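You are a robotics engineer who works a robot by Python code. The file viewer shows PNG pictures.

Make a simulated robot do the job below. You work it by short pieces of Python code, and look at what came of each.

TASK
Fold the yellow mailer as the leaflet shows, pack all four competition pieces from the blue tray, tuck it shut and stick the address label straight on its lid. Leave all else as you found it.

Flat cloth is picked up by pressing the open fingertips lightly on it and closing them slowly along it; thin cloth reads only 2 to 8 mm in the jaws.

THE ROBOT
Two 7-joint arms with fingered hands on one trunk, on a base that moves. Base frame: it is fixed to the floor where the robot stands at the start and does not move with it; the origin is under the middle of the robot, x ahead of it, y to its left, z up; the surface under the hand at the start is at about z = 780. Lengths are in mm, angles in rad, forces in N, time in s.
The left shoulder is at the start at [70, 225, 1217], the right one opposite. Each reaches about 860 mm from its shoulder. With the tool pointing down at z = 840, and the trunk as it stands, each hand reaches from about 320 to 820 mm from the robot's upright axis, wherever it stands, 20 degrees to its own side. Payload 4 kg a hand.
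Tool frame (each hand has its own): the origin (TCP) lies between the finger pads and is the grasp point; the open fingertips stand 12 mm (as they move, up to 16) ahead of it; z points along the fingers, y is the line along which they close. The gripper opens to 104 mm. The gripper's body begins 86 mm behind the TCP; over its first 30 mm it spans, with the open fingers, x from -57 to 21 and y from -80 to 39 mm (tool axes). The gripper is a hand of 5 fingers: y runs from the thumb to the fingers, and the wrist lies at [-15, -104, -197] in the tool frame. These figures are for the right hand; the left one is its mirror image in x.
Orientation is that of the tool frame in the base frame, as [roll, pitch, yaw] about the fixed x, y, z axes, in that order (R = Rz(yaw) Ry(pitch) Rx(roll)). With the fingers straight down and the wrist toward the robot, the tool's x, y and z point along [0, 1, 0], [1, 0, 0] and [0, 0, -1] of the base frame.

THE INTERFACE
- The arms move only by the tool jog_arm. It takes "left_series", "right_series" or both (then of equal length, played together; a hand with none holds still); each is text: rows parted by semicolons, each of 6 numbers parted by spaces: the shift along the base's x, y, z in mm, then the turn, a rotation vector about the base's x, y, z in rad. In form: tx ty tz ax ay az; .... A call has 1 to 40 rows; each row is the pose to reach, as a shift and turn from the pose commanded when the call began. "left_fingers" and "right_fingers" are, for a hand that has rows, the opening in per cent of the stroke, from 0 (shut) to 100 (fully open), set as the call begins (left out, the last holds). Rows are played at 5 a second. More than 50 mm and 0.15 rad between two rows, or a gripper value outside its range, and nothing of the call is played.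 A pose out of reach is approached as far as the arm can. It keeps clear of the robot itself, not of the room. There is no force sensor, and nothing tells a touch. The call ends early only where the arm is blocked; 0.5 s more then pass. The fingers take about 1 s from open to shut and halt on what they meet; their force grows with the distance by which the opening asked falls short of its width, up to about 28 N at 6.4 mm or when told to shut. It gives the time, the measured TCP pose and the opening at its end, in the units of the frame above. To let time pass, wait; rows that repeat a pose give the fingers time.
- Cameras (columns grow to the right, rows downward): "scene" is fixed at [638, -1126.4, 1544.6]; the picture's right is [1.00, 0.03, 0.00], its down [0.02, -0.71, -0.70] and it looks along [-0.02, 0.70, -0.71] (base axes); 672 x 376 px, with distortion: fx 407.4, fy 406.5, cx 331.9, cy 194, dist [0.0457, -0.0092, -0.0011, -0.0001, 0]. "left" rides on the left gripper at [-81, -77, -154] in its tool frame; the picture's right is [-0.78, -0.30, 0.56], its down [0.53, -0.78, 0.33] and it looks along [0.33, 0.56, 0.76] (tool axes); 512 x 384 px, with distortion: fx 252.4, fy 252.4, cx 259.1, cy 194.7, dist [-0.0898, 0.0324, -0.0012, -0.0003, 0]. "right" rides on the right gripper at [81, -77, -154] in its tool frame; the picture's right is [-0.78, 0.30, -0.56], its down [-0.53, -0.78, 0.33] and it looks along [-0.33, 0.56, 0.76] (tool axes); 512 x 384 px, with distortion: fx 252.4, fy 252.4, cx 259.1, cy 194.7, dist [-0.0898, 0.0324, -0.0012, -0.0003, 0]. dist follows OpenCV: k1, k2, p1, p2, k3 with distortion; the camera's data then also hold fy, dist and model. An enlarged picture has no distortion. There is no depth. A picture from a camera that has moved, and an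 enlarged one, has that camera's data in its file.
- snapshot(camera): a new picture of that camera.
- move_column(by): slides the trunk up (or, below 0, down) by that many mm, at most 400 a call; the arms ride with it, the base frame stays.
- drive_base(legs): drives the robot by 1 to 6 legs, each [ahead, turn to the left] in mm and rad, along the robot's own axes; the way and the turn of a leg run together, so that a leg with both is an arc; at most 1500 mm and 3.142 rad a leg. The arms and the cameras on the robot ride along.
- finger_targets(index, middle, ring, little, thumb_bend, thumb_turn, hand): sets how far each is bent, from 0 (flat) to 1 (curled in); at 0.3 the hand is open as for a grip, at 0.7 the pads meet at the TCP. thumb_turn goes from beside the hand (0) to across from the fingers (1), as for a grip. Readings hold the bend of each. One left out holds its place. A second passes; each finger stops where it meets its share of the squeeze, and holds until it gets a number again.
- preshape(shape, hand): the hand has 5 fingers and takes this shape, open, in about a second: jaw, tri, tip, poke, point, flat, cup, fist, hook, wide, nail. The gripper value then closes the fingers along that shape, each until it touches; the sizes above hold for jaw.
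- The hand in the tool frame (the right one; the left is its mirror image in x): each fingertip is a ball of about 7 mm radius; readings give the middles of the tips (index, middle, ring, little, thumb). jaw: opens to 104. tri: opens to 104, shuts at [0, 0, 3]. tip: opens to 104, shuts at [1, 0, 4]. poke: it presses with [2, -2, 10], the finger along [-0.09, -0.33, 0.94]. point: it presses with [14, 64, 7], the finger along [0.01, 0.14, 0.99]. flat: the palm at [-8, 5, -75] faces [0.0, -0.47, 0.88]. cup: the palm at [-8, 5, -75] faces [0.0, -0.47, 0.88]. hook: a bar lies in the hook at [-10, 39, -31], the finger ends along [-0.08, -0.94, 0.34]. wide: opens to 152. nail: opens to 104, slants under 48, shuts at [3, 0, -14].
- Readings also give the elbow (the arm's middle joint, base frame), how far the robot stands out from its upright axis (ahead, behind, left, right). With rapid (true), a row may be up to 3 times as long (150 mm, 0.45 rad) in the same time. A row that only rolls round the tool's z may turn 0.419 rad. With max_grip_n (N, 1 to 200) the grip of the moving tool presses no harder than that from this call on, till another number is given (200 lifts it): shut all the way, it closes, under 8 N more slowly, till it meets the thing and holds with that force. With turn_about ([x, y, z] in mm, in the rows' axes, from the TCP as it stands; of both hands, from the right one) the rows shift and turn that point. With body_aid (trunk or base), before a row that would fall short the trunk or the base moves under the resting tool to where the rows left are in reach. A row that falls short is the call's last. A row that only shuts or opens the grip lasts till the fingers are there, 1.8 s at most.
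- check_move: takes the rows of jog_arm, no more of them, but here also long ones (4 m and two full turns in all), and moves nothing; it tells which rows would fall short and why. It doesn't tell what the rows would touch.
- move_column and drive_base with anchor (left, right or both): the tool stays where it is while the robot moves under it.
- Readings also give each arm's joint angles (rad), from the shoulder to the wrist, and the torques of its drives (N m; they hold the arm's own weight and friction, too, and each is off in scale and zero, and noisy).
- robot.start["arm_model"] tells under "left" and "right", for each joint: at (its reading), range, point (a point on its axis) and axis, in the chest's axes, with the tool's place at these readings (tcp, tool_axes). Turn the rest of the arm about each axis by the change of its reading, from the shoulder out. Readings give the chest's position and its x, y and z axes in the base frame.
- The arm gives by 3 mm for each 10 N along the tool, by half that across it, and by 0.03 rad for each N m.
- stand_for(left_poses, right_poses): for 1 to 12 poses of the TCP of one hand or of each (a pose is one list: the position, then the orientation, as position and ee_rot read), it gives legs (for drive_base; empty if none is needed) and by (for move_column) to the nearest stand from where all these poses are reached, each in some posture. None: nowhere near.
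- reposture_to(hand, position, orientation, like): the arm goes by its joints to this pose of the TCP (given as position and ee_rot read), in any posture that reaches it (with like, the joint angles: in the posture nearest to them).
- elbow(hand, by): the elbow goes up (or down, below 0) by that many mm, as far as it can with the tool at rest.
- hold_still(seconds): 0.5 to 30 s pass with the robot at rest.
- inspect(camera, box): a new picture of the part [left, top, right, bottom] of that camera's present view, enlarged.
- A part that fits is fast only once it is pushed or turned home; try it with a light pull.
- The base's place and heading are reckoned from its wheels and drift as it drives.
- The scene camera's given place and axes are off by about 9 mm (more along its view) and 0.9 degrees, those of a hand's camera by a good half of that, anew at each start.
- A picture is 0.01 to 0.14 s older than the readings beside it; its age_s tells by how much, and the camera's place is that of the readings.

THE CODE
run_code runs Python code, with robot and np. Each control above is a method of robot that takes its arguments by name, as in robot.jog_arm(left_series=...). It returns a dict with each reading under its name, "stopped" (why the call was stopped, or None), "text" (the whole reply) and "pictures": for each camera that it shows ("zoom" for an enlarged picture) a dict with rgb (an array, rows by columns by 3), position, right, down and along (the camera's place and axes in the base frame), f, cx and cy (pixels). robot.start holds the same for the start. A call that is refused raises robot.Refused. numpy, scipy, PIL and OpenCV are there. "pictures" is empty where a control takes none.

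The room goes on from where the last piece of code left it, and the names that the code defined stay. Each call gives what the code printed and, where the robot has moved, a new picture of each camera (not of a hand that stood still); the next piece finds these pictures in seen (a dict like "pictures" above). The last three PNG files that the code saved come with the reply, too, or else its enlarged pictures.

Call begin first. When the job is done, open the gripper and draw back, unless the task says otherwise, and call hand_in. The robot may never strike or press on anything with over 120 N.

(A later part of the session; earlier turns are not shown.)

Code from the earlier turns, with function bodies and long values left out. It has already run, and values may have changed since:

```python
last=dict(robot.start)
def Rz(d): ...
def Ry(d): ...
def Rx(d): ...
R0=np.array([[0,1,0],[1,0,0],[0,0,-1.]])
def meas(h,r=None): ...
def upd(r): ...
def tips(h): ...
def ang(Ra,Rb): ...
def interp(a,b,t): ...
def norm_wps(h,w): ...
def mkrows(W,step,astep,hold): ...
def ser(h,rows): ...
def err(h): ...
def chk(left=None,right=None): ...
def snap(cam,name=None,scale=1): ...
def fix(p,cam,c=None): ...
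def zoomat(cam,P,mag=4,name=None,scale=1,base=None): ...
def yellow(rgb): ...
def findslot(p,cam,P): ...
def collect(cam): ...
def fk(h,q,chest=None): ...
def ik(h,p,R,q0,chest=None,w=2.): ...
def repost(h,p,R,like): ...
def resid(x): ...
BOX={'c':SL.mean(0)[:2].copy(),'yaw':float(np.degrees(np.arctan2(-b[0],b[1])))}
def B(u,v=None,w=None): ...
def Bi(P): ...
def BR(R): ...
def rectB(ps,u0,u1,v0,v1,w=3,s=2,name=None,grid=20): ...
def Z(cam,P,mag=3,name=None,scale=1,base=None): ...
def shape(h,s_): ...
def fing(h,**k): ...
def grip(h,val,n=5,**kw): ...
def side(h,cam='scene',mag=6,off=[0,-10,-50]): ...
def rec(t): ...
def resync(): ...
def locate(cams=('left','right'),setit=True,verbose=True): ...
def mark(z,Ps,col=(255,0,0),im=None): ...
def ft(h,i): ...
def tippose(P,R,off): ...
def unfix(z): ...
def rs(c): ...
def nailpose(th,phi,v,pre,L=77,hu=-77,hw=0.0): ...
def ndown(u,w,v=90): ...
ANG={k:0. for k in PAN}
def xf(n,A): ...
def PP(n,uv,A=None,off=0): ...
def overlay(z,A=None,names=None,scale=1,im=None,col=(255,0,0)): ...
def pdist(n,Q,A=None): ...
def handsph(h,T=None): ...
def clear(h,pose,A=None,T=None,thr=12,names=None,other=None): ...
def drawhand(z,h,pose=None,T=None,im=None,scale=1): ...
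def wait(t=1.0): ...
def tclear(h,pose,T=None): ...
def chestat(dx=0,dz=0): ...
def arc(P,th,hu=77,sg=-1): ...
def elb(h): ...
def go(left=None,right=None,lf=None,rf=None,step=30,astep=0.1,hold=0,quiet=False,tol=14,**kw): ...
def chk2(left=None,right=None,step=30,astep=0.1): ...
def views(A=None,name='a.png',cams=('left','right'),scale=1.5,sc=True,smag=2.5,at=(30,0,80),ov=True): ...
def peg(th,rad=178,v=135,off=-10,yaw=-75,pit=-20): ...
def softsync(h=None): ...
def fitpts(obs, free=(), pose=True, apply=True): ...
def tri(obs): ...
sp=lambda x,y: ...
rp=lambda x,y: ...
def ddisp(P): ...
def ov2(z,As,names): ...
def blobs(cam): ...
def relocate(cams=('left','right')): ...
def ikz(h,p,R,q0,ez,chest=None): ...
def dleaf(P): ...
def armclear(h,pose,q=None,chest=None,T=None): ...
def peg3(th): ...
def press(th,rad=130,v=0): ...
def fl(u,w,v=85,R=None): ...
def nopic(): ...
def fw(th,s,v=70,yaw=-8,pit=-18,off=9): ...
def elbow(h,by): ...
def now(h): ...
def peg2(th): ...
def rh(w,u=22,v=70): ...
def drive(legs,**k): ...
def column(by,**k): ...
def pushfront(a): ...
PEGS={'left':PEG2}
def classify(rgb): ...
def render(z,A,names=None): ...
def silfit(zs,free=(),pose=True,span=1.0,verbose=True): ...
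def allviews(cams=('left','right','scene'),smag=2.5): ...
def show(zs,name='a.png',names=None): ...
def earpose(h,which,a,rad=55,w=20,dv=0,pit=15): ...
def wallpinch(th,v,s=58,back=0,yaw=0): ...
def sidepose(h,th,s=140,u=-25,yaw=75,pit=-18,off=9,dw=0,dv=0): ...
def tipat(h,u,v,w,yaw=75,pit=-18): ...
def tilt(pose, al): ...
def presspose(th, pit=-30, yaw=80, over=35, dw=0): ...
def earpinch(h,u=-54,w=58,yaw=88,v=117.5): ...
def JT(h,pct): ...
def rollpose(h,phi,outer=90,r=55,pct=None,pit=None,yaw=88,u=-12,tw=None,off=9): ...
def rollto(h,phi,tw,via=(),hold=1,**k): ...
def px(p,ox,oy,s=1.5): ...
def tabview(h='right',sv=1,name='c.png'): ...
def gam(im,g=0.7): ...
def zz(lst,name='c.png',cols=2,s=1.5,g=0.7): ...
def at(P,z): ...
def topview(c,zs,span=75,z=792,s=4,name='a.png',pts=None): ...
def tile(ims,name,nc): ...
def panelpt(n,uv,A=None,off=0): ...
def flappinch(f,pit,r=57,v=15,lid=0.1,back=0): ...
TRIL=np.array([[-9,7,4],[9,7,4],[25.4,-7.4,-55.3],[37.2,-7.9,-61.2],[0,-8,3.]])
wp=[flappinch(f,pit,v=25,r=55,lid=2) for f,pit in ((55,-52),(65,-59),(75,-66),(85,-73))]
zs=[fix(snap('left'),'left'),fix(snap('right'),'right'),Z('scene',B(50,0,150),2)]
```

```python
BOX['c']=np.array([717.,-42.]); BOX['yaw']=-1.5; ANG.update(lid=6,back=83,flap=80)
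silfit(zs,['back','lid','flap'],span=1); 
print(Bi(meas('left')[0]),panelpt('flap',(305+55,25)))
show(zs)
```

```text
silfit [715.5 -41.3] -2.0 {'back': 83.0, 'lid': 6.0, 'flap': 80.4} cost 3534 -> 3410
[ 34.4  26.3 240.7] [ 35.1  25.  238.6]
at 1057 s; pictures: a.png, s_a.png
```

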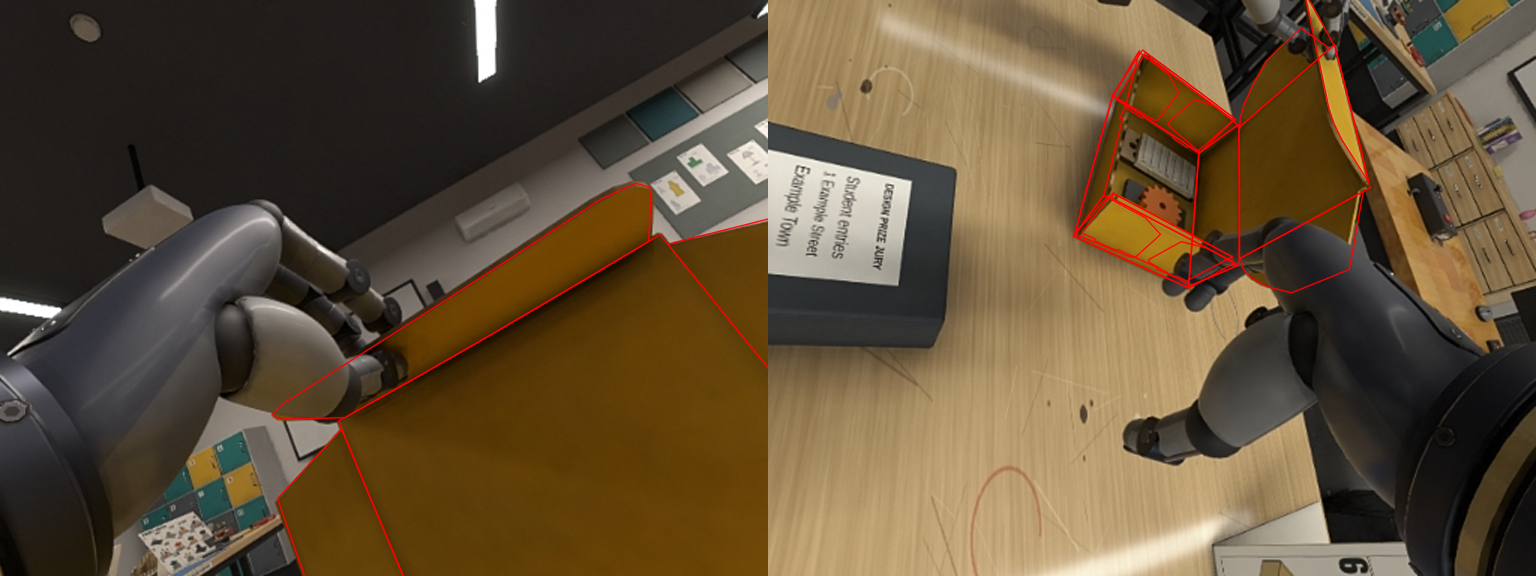

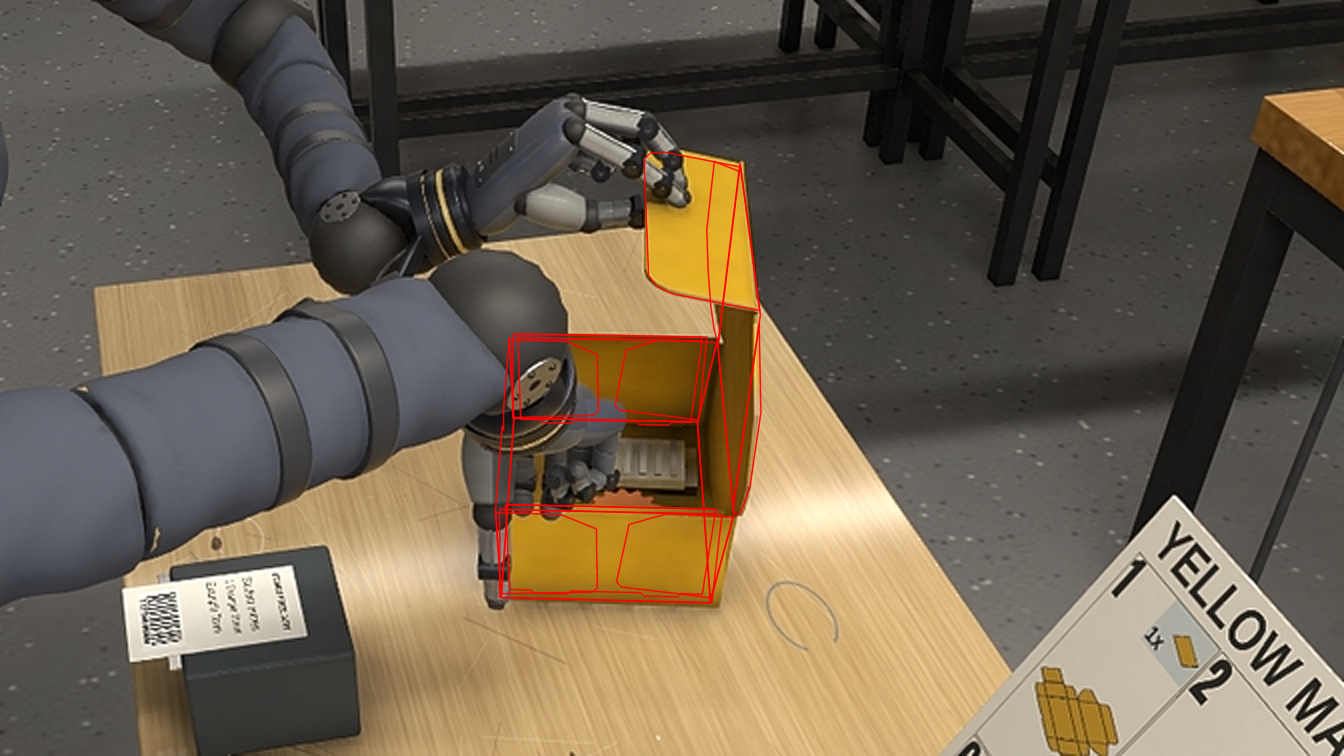

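```python
def fp2(f,pit,lid,dz=-3):
    p,R=flappinch(f,pit,v=26,r=55,lid=lid); return (p+[0,0,dz],R)
wp=[fp2(f,pit,lid) for f,pit,lid in ((88,-79,7.5),(96,-85,9),(104,-90,10))]
print([Bi(p[0]) for p in wp]); print(chk2(left=wp)); print(clear('left',wp[-1],A={'flap':104,'lid':10},thr=40),armclear('left',wp[-1]))
go(left=wp,step=4,astep=0.05,hold=3)
ANG.update(flap=104,lid=10)
zs=[fix(snap('left'),'left'),fix(snap('right'),'right'),Z('scene',B(50,0,150),2)]
silfit(zs,['lid','flap'],span=1); show(zs); print(last['left_joint angles'],now('left'))
```

```text
[array([ 30.2,  26. , 226.9]), array([ 26.8,  26. , 217.7]), array([ 26.1,  26. , 209.1])]
every row is in reach
front:flange 32- | flap:index2 -8+ ik 0 q4 1.62 q6 -1.48 elbow [ 429.  269. 1002.] disp: hand 93 fore 149 leaf 423
left B [ 23.3  24.5 212.5] err [-2.8 -1.4  3.4] [-0.2 -0.7 -0.3] w 0.0 elbow [424.0, 272.0, 999.2]
silfit [715.9 -41.6] -2.63 {'lid': 10.8, 'flap': 105.5} cost 3289 -> 2975
[0.705, 0.522, -1.525, 1.627, -1.552, -1.456, 2.084] ik 0 q4 1.63 q6 -1.46 elbow [424. 270. 996.] disp: hand 92 fore 149 leaf 425
at 1060 s; pictures: scene, left, a.png, s_a.png
```

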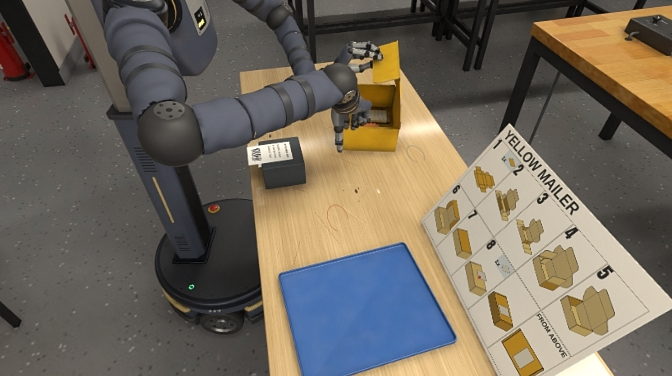

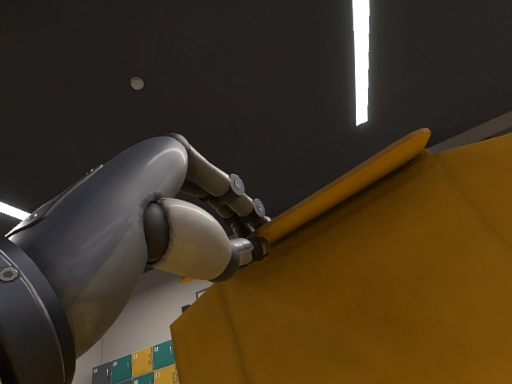

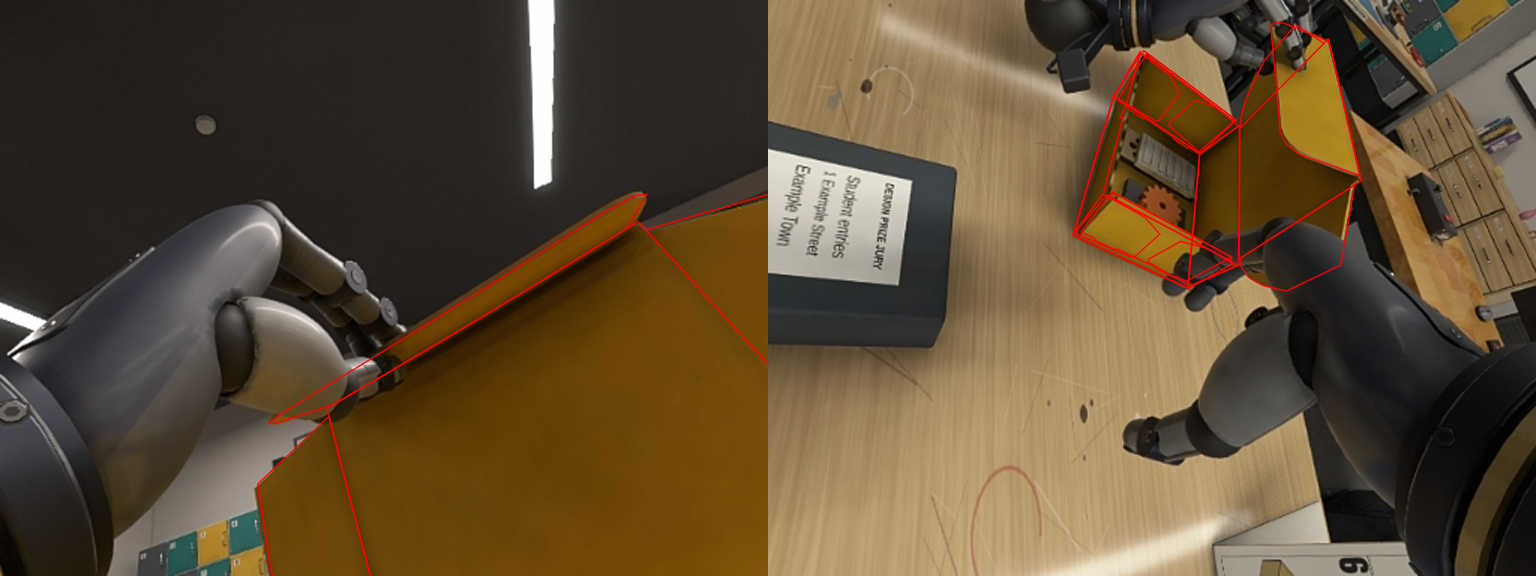

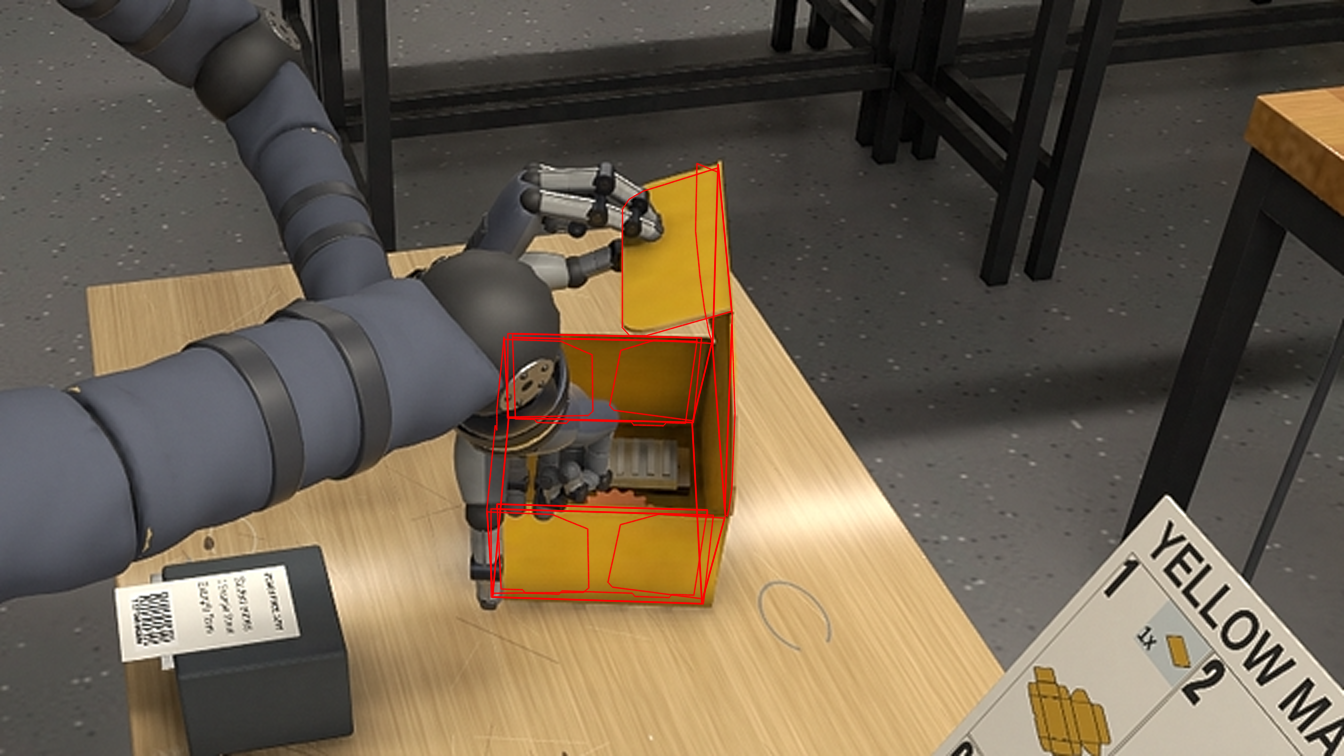

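```python
wp=[fp2(f,pit,lid,dz=0) for f,pit,lid in ((96,-84,8),(88,-77,6),(80,-70,4),(73,-63,2))]
go(left=wp,step=6,astep=0.07,hold=1)
grip('left',50,n=5)
p=flappinch(73,-63,v=26,r=55,lid=2,back=55)
go(left=[p,(B(-90,120,260),BR(Rz(-25)@Ry(-45)@R0))],step=15,hold=1)
ANG.update(flap=73,lid=2,back=84)
zs=[fix(snap('left'),'left'),fix(snap('right'),'right'),Z('scene',B(50,0,150),2)]
silfit(zs,['back','lid','flap'],span=1); show(zs)
```

```text
left B [ 48.5  26.9 248.5] err [-0.1  0.9  0. ] [-0.  -0.2  0.2] w 0.0 elbow [437.4, 301.5, 1034.6]
left B [-89.4 120.3 260. ] err [0.6 0.2 0. ] [-0.2  0.1  0.2] w 51.7 elbow [278.6, 441.6, 1183.6]
silfit [722.2 -37.5] -3.13 {'back': 84.4, 'lid': 2.0, 'flap': 70.8} cost 6010 -> 4303
at 1067 s; pictures: scene, left, a.png, s_a.png
```

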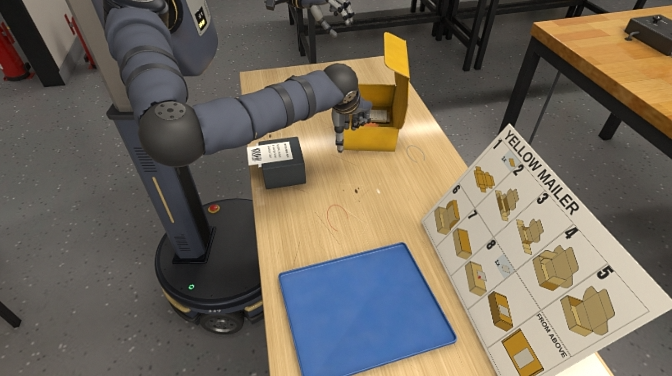

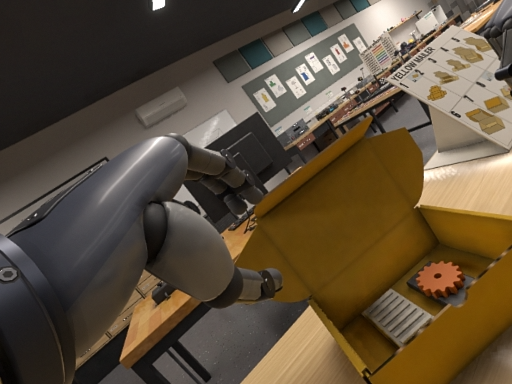

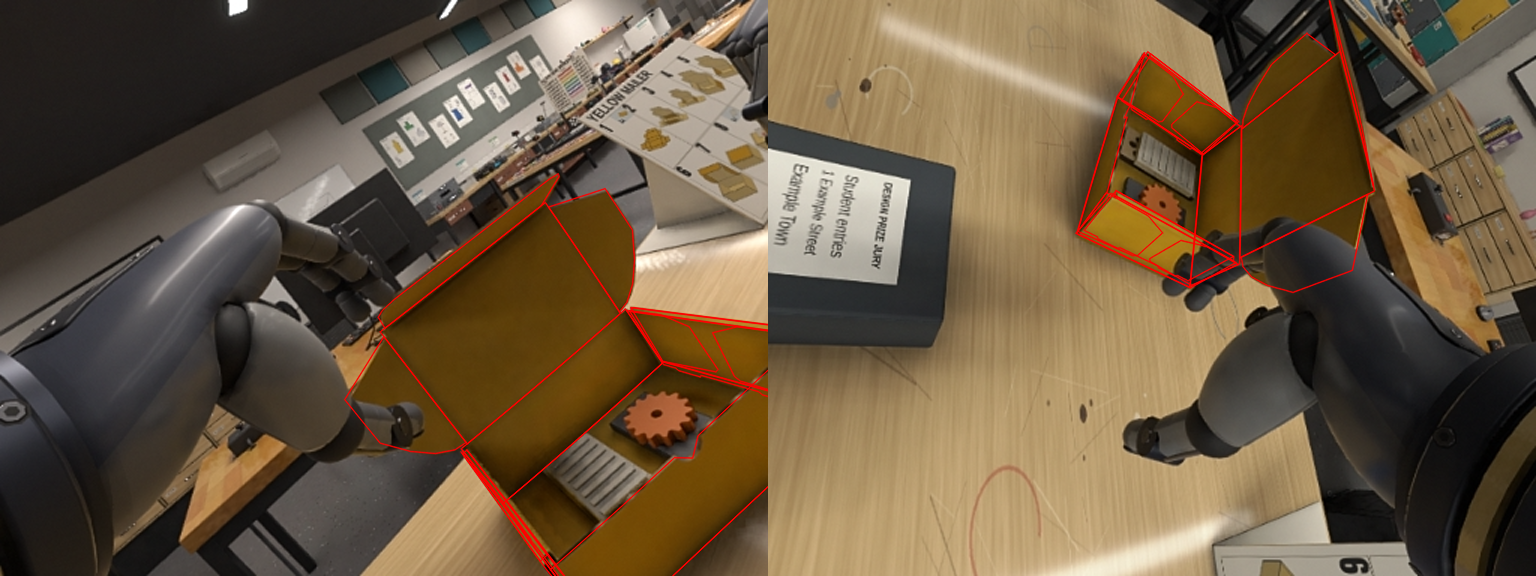

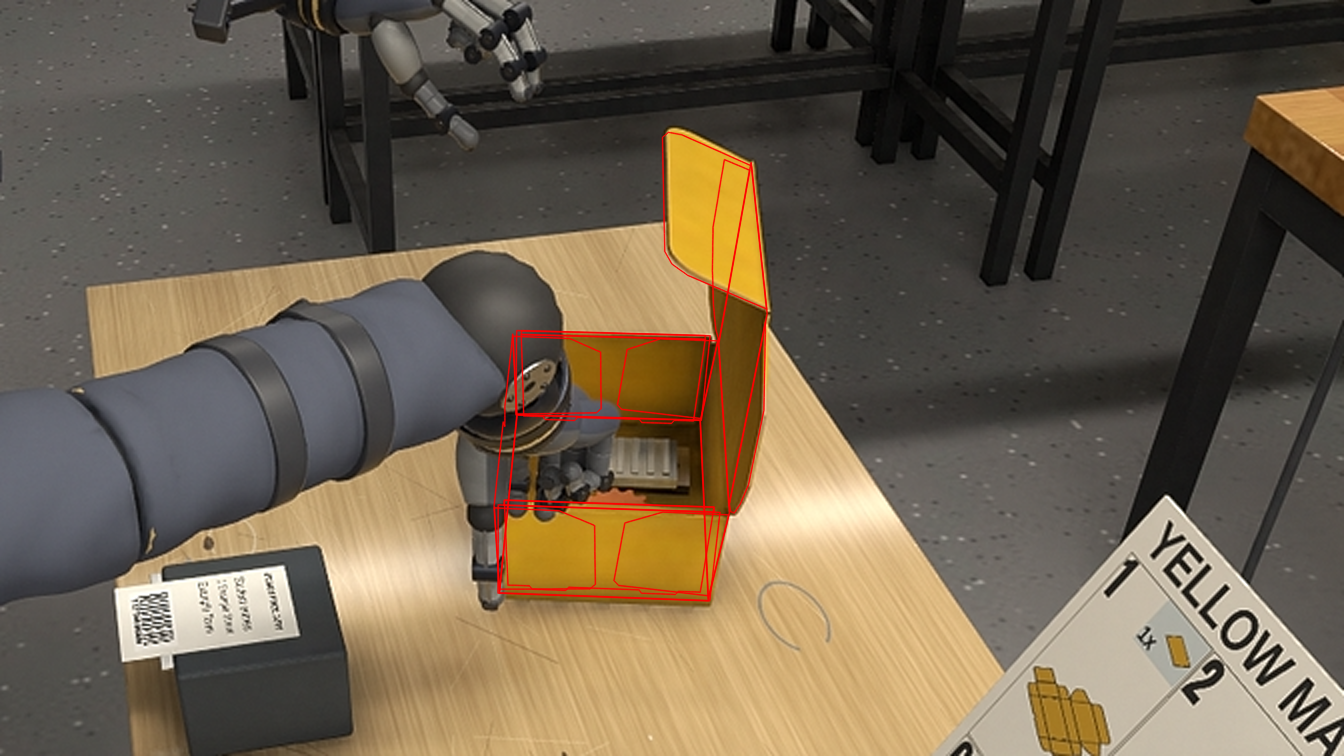

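```python
BOX['c']=np.array([720.,-39.5]); BOX['yaw']=-3.0; ANG.update(back=84.5,lid=2,flap=71,front=87)
LID0=2
def wingA(h,th,k=1.0):
    te=np.clip(min(th,15+0.17*th),0,99); ps=0.87*te*np.cos(np.radians(th))*k
    bk=84.5+min(5.5,max(ps,0)*0.6) if th<60 else np.interp(th,[60,95],[90,88])
    return {'wing'+('L' if h=='left' else 'R'):th,'lid':LID0+ps,'back':bk}
def wingpose(h,th,r=52,d=78,A=None,pit=12,yaw=None,off=9,dv=0,du=0):
    sv=1 if h=='left' else -1; n='wing'+('L' if h=='left' else 'R')
    A=wingA(h,th) if A is None else A
    P=PP(n,np.array([155+d,sv*(111+r)],float),A,-off)+[du,sv*dv,0]
    if yaw is None: yaw=np.interp(th,[0,50,95],[88,85,72])
    return tippose(B(P),BR(Rz(-sv*yaw)@Ry(pit)@R0),PEGS[h][0])
pp=wallpinch(87,-35)
print(chk2(left=[wallpinch(87,-35,back=60),pp]), armclear('left',pp,T=TRIL))
for th in (0,10,20,35,50,65,80,96):
    A=wingA('right',th); p=wingpose('right',th)
    print(th,{k:round(float(v),1) for k,v in A.items()},Bi(p[0]+p[1]@PEGS['right'][0]),clear('right',p,A=A,T=PEGS['right'],other=(pp,TRIL)),'|',armclear('right',p,T=PEGS['right']), '|L',clear('left',pp,A=A,T=TRIL,thr=30,names=['flap','lid','wingR']))
print(chk2(right=[wingpose('right',0,du=22,dv=60),wingpose('right',0,du=15)]+[wingpose('right',th) for th in (0,10,20,35,50,65,80,96)]))
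```

```text
every row is in reach ik 0 q4 1.99 q6 -1.48 elbow [ 472.  257. 1038.] disp: hand 121 fore 171 leaf 406
0 {'wingR': 0.0, 'lid': 2.0, 'back': 84.5} [  98.2 -163.   155.9] wingR:index0 -3- | ik 0 q4 1.03 q6 -1.29 elbow [ 536. -492. 1169.] disp: hand 275 fore 294 leaf 109 |L 
10 {'wingR': 10.0, 'lid': 10.6, 'back': 89.6} [  63.5 -163.8  155.7] wingR:index2 -0- | ik 0 q4 1.26 q6 -1.24 elbow [ 516. -524. 1169.] disp: hand 241 fore 294 leaf 138 |L 
20 {'wingR': 20.0, 'lid': 17.0, 'back': 90.0} [  45.2 -162.9  150.8] wingR:index2 -0- | ik 0 q4 1.36 q6 -1.21 elbow [ 505. -537. 1168.] disp: hand 221 fore 288 leaf 154 |L 
35 {'wingR': 35.0, 'lid': 16.9, 'back': 90.0} [  32.8 -158.8  147.1] wingR:index2 -0- | ik 0 q4 1.44 q6 -1.18 elbow [ 499. -545. 1167.] disp: hand 205 fore 281 leaf 166 |L 
50 {'wingR': 50.0, 'lid': 15.1, 'back': 90.0} [  23.8 -151.3  145.4] wingR:index2 0- | ik 0 q4 1.49 q6 -1.16 elbow [ 496. -548. 1166.] disp: hand 192 fore 276 leaf 178 |L 
65 {'wingR': 65.0, 'lid': 11.6, 'back': 89.7} [  19.6 -141.1  147. ] wingR:index2 -0- | ik 0 q4 1.57 q6 -1.12 elbow [ 492. -552. 1167.] disp: hand 176 fore 271 leaf 197 |L 
80 {'wingR': 80.0, 'lid': 6.3, 'back': 88.9} [  22.1 -128.9  152.2] wingR:index2 -0- | ik 0 q4 1.62 q6 -1.10 elbow [ 494. -551. 1169.] disp: hand 168 fore 269 leaf 213 |L 
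96 {'wingR': 96.0, 'lid': -0.8, 'back': 88.0} [  31.  -114.5  159.5] wingR:index2 0- | ik 0 q4 1.64 q6 -1.09 elbow [ 500. -545. 1172.] disp: hand 168 fore 272 leaf 226 |L 
every row is in reach
at 1067 s; pictures: scene
```

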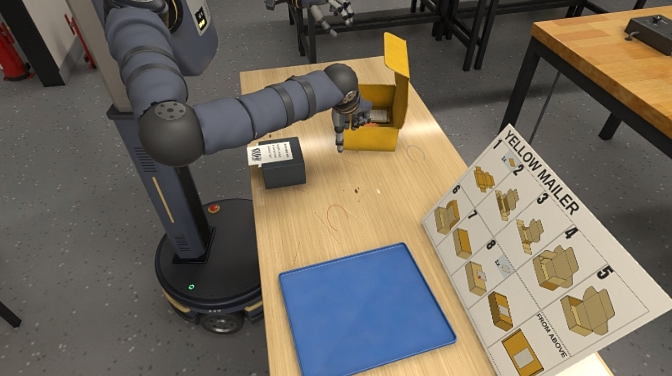

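```python
pp=wallpinch(87,-35)
go(left=[(B(-100,20,170),BR(Rz(-8)@Ry(-15)@R0)),wallpinch(87,-35,back=60)],lf=40,step=22,hold=1)
shape('right','tip'); fing('right',index=0); wait(2)
print(np.array(last['right_fingertips']))
go(left=[pp],step=12,hold=1)
grip('left',0,n=7,max_grip_n=28); print(last['left_width'])
go(left=[(pp[0]-[0,0,7],pp[1])],step=2,hold=2)
go(right=[(B(20,-340,175),BR(Rz(82)@Ry(8)@R0)),wingpose('right',0,du=24,dv=55),wingpose('right',0,du=18)],step=20,hold=1)
print(Bi(tips('right')[0]),now('right'))
zs=[fix(snap('left'),'left'),fix(snap('right'),'right'),Z('scene',B(50,0,130),2)]; show(zs)
```

```text
left B [-82.5 -35.1 118.7] err [ 0.7 -0.1 -0.1] [-0.  -0.2 -0.3] w 39.4 elbow [491.2, 256.8, 1068.7]
[[  9.3  72.2  -4.7]
 [ -9.3  -3.9 -47.2]
 [-25.4  -7.1 -56.3]
 [-35.6  -8.4 -61.7]
 [ -0.1 -60.    2.4]]
left B [-80.7 -34.8  57.7] err [-0.6  0.3 -1.2] [-0.  -0.2 -0.3] w 39.4 elbow [478.4, 258.8, 1045.0]
0.6
left B [-79.4 -33.   55.5] err [0.8 2.  3.6] [-0.  -0.6 -0.1] w 0.0 elbow [475.2, 259.0, 1043.0]
right B [ 124.4 -265.7  150.3] err [-0.2  0.3  1. ] [ 0.1 -0.1  0.2] w 143.0 elbow [549.6, -472.1, 1169.7]
[ 116.5 -166.6  154.3] ik 0 q4 0.88 q6 -1.32 elbow [ 546. -471. 1169.] disp: hand 293 fore 291 leaf 94
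at 1085 s; pictures: scene, right, left, a.png, s_a.png
```

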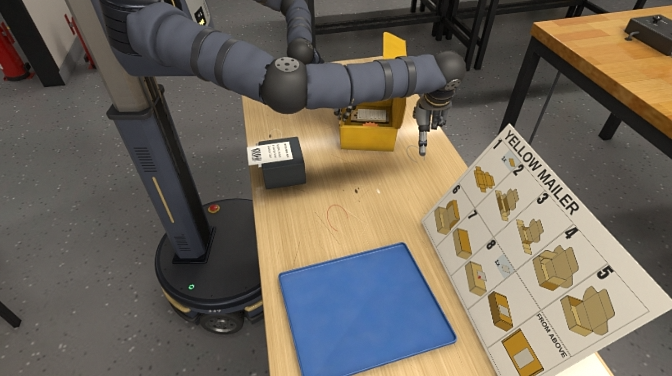

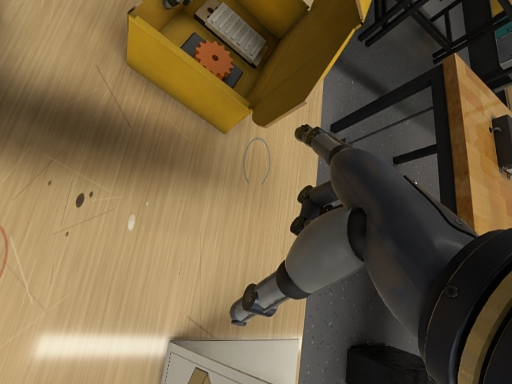

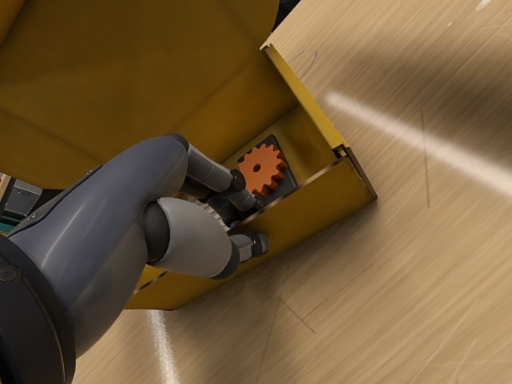

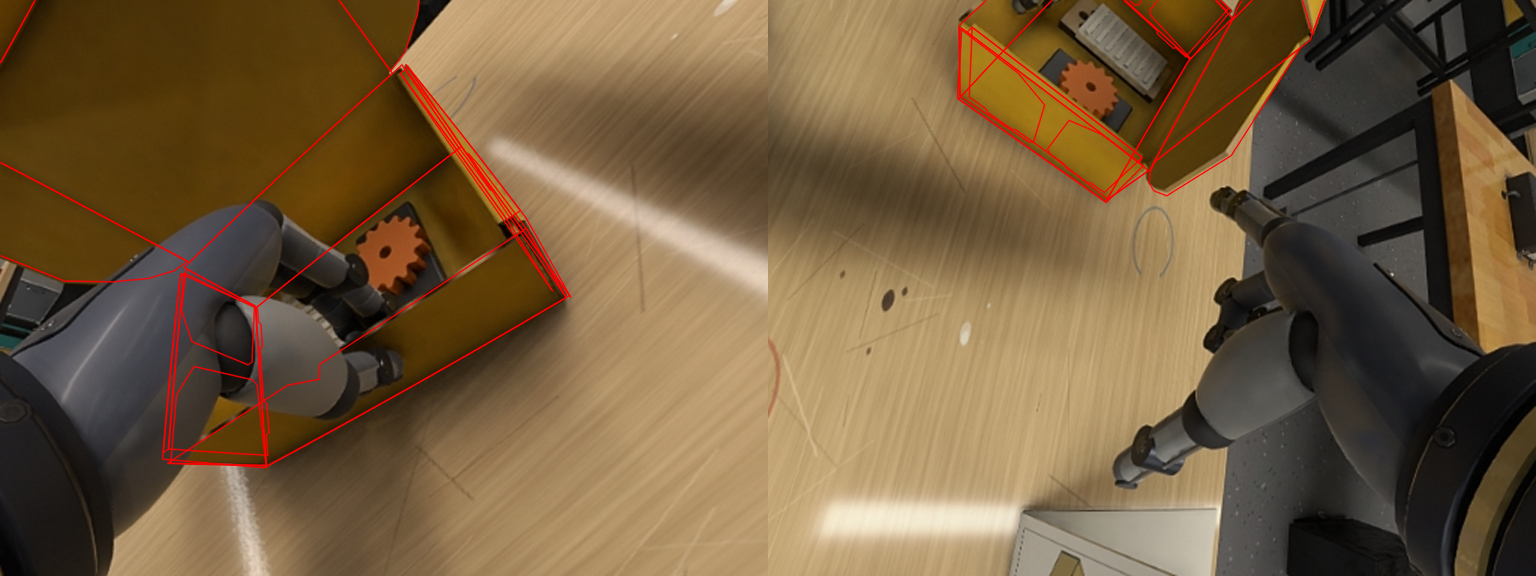

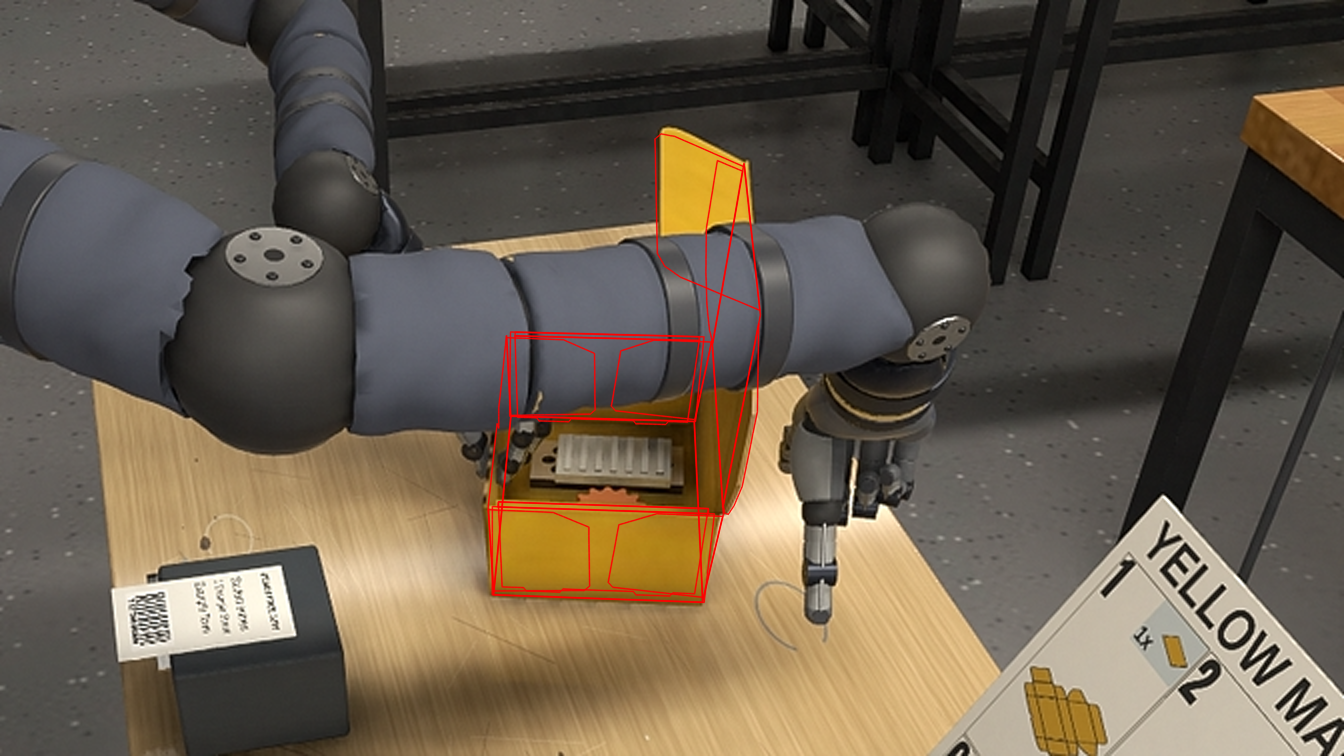

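```python
print(np.array(last['right_fingertips'])[0]); PEGS['right'][0]=np.array(last['right_fingertips'])[0]
go(left=[(pp[0]-[0,0,12],pp[1])],step=2,hold=2)
go(right=[wingpose('right',th) for th in (0,10,20,35)],step=6,hold=2)
ANG.update(wingA('right',35))
zs=[fix(snap('left'),'left'),fix(snap('right'),'right'),Z('scene',B(50,0,130),2)]
silfit(zs,['back','lid','wingR'],span=1); show(zs)
```

```text
[ 11.1  95.8 -24.3]
left B [-80.8 -33.9  53.6] err [-0.7  1.2  6.7] [-0.1 -0.8 -0.3] w 0.0 elbow [471.8, 256.6, 1042.3]
right B [  35.7 -259.3  143.2] err [-1.2 -1.2 -0. ] [-0.2 -0.4 -0.2] w 144.2 elbow [500.0, -542.5, 1164.0]
silfit [720.  -37.6] -3.37 {'back': 90.4, 'lid': 15.4, 'wingR': 33.5} cost 2181 -> 1445
at 1090 s; pictures: scene, right, a.png, s_a.png
```

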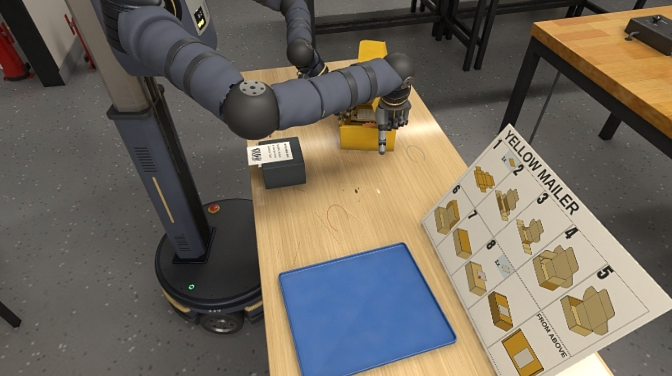

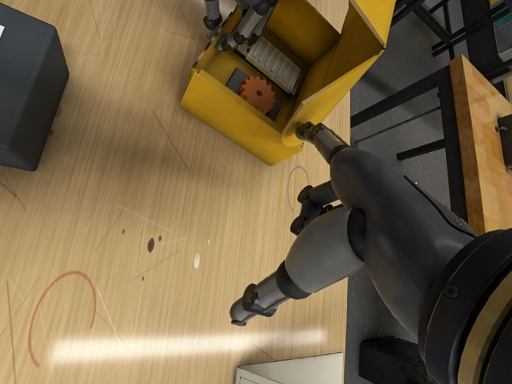

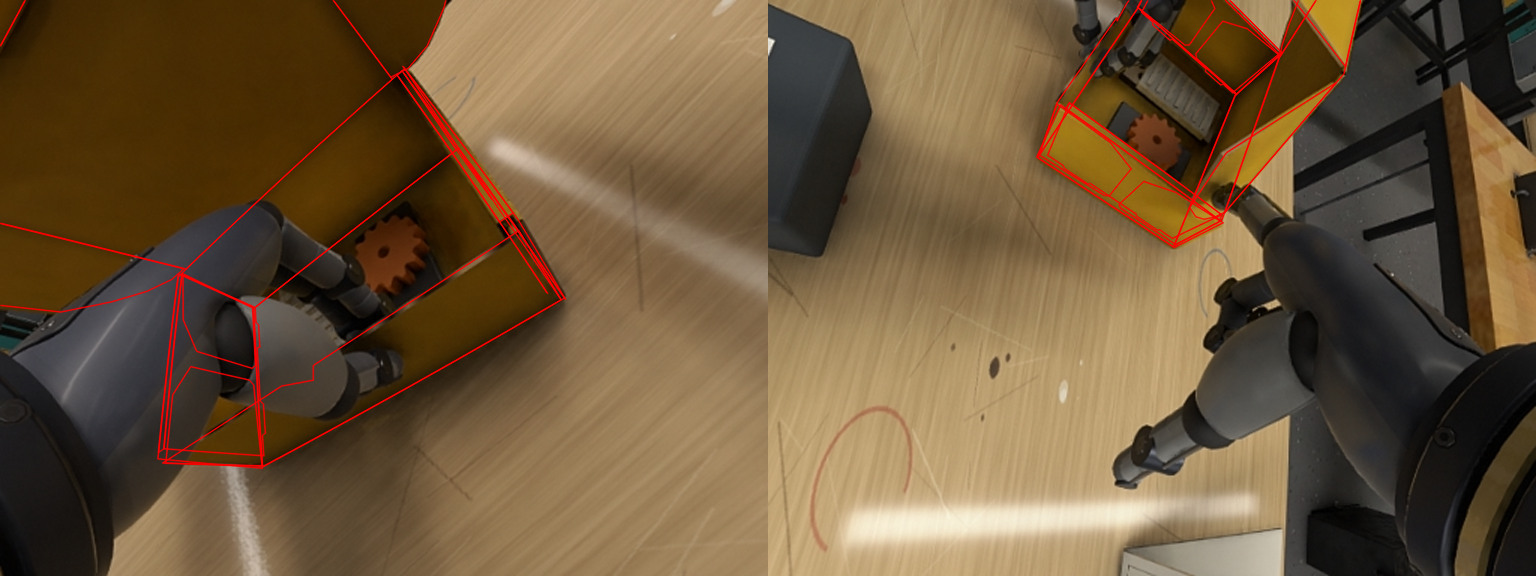

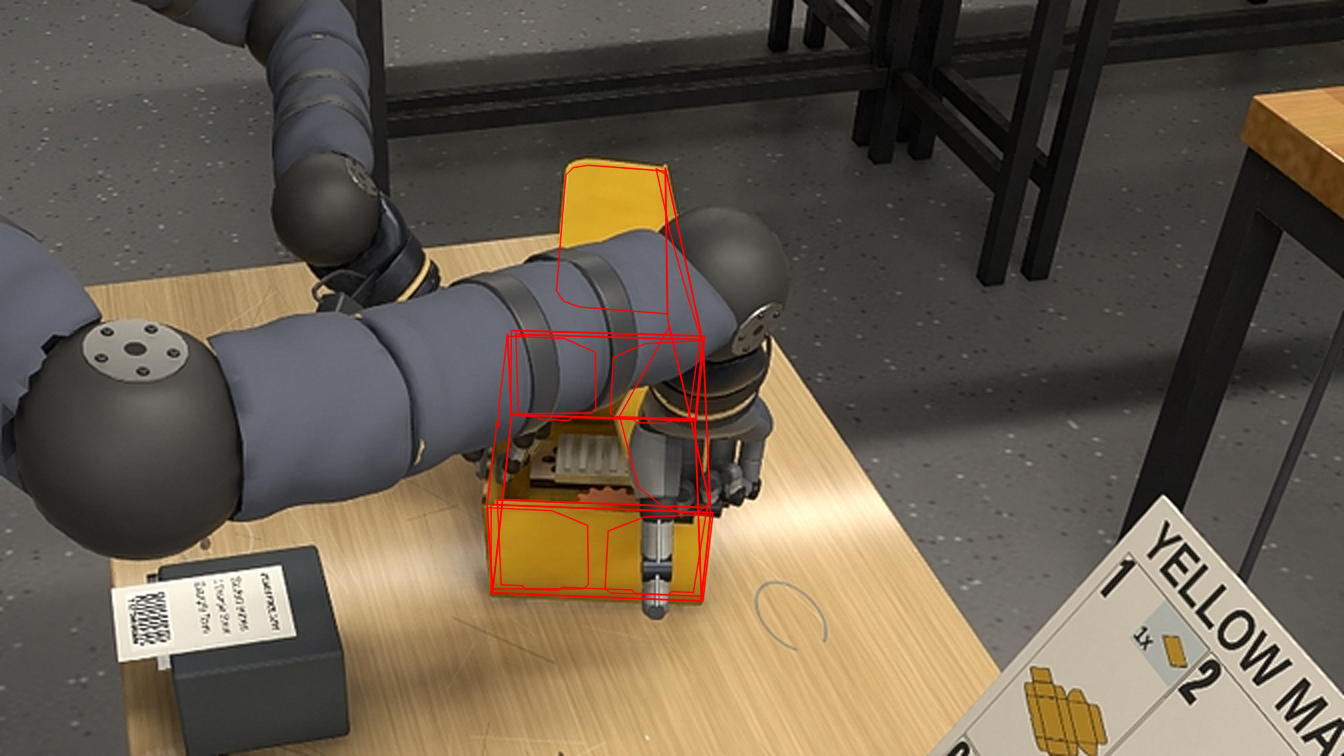

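```python
BOX['c']=np.array([720.,-38.3]); BOX['yaw']=-3.2
go(right=[wingpose('right',th) for th in (50,65,80,90,98)],step=5,hold=3)
ANG.update(wingA('right',98))
zs=[fix(snap('left'),'left'),fix(snap('right'),'right'),Z('scene',B(50,0,130),2)]
silfit(zs,['back','lid','wingR'],span=1,pose=False); show(zs)
A0={'back':88,'lid':4}
go(right=[wingpose('right',th,A={**A0,'wingR':th}) for th in (85,72,60)]+[wingpose('right',55,A={**A0,'wingR':55},dv=35)],step=10,hold=1)
ANG.update(wingR=67,**A0)
zs=[fix(snap('left'),'left'),fix(snap('right'),'right'),Z('scene',B(50,0,130),2)]
silfit(zs,['back','lid','wingR'],span=1); show(zs,'b.png')
```

```text
right B [  12.6 -211.3  156.7] err [ 0.2 -1.3  0.2] [-0.1 -0.2  0.2] w 139.9 elbow [505.5, -542.5, 1176.1]
silfit [720.  -38.3] -3.2 {'back': 94.0, 'lid': -4.8, 'wingR': 95.0} cost 4340 -> 2960
right B [  39.4 -280.8  151.4] err [ 0.   1.7 -0.3] [ 0.2  0.  -0.1] w 142.4 elbow [493.0, -553.9, 1170.1]
silfit [720.  -37.5] -3.45 {'back': 90.2, 'lid': 3.2, 'wingR': 65.5} cost 3413 -> 2641
at 1099 s; pictures: scene, right, s_a.png, b.png, s_b.png
```

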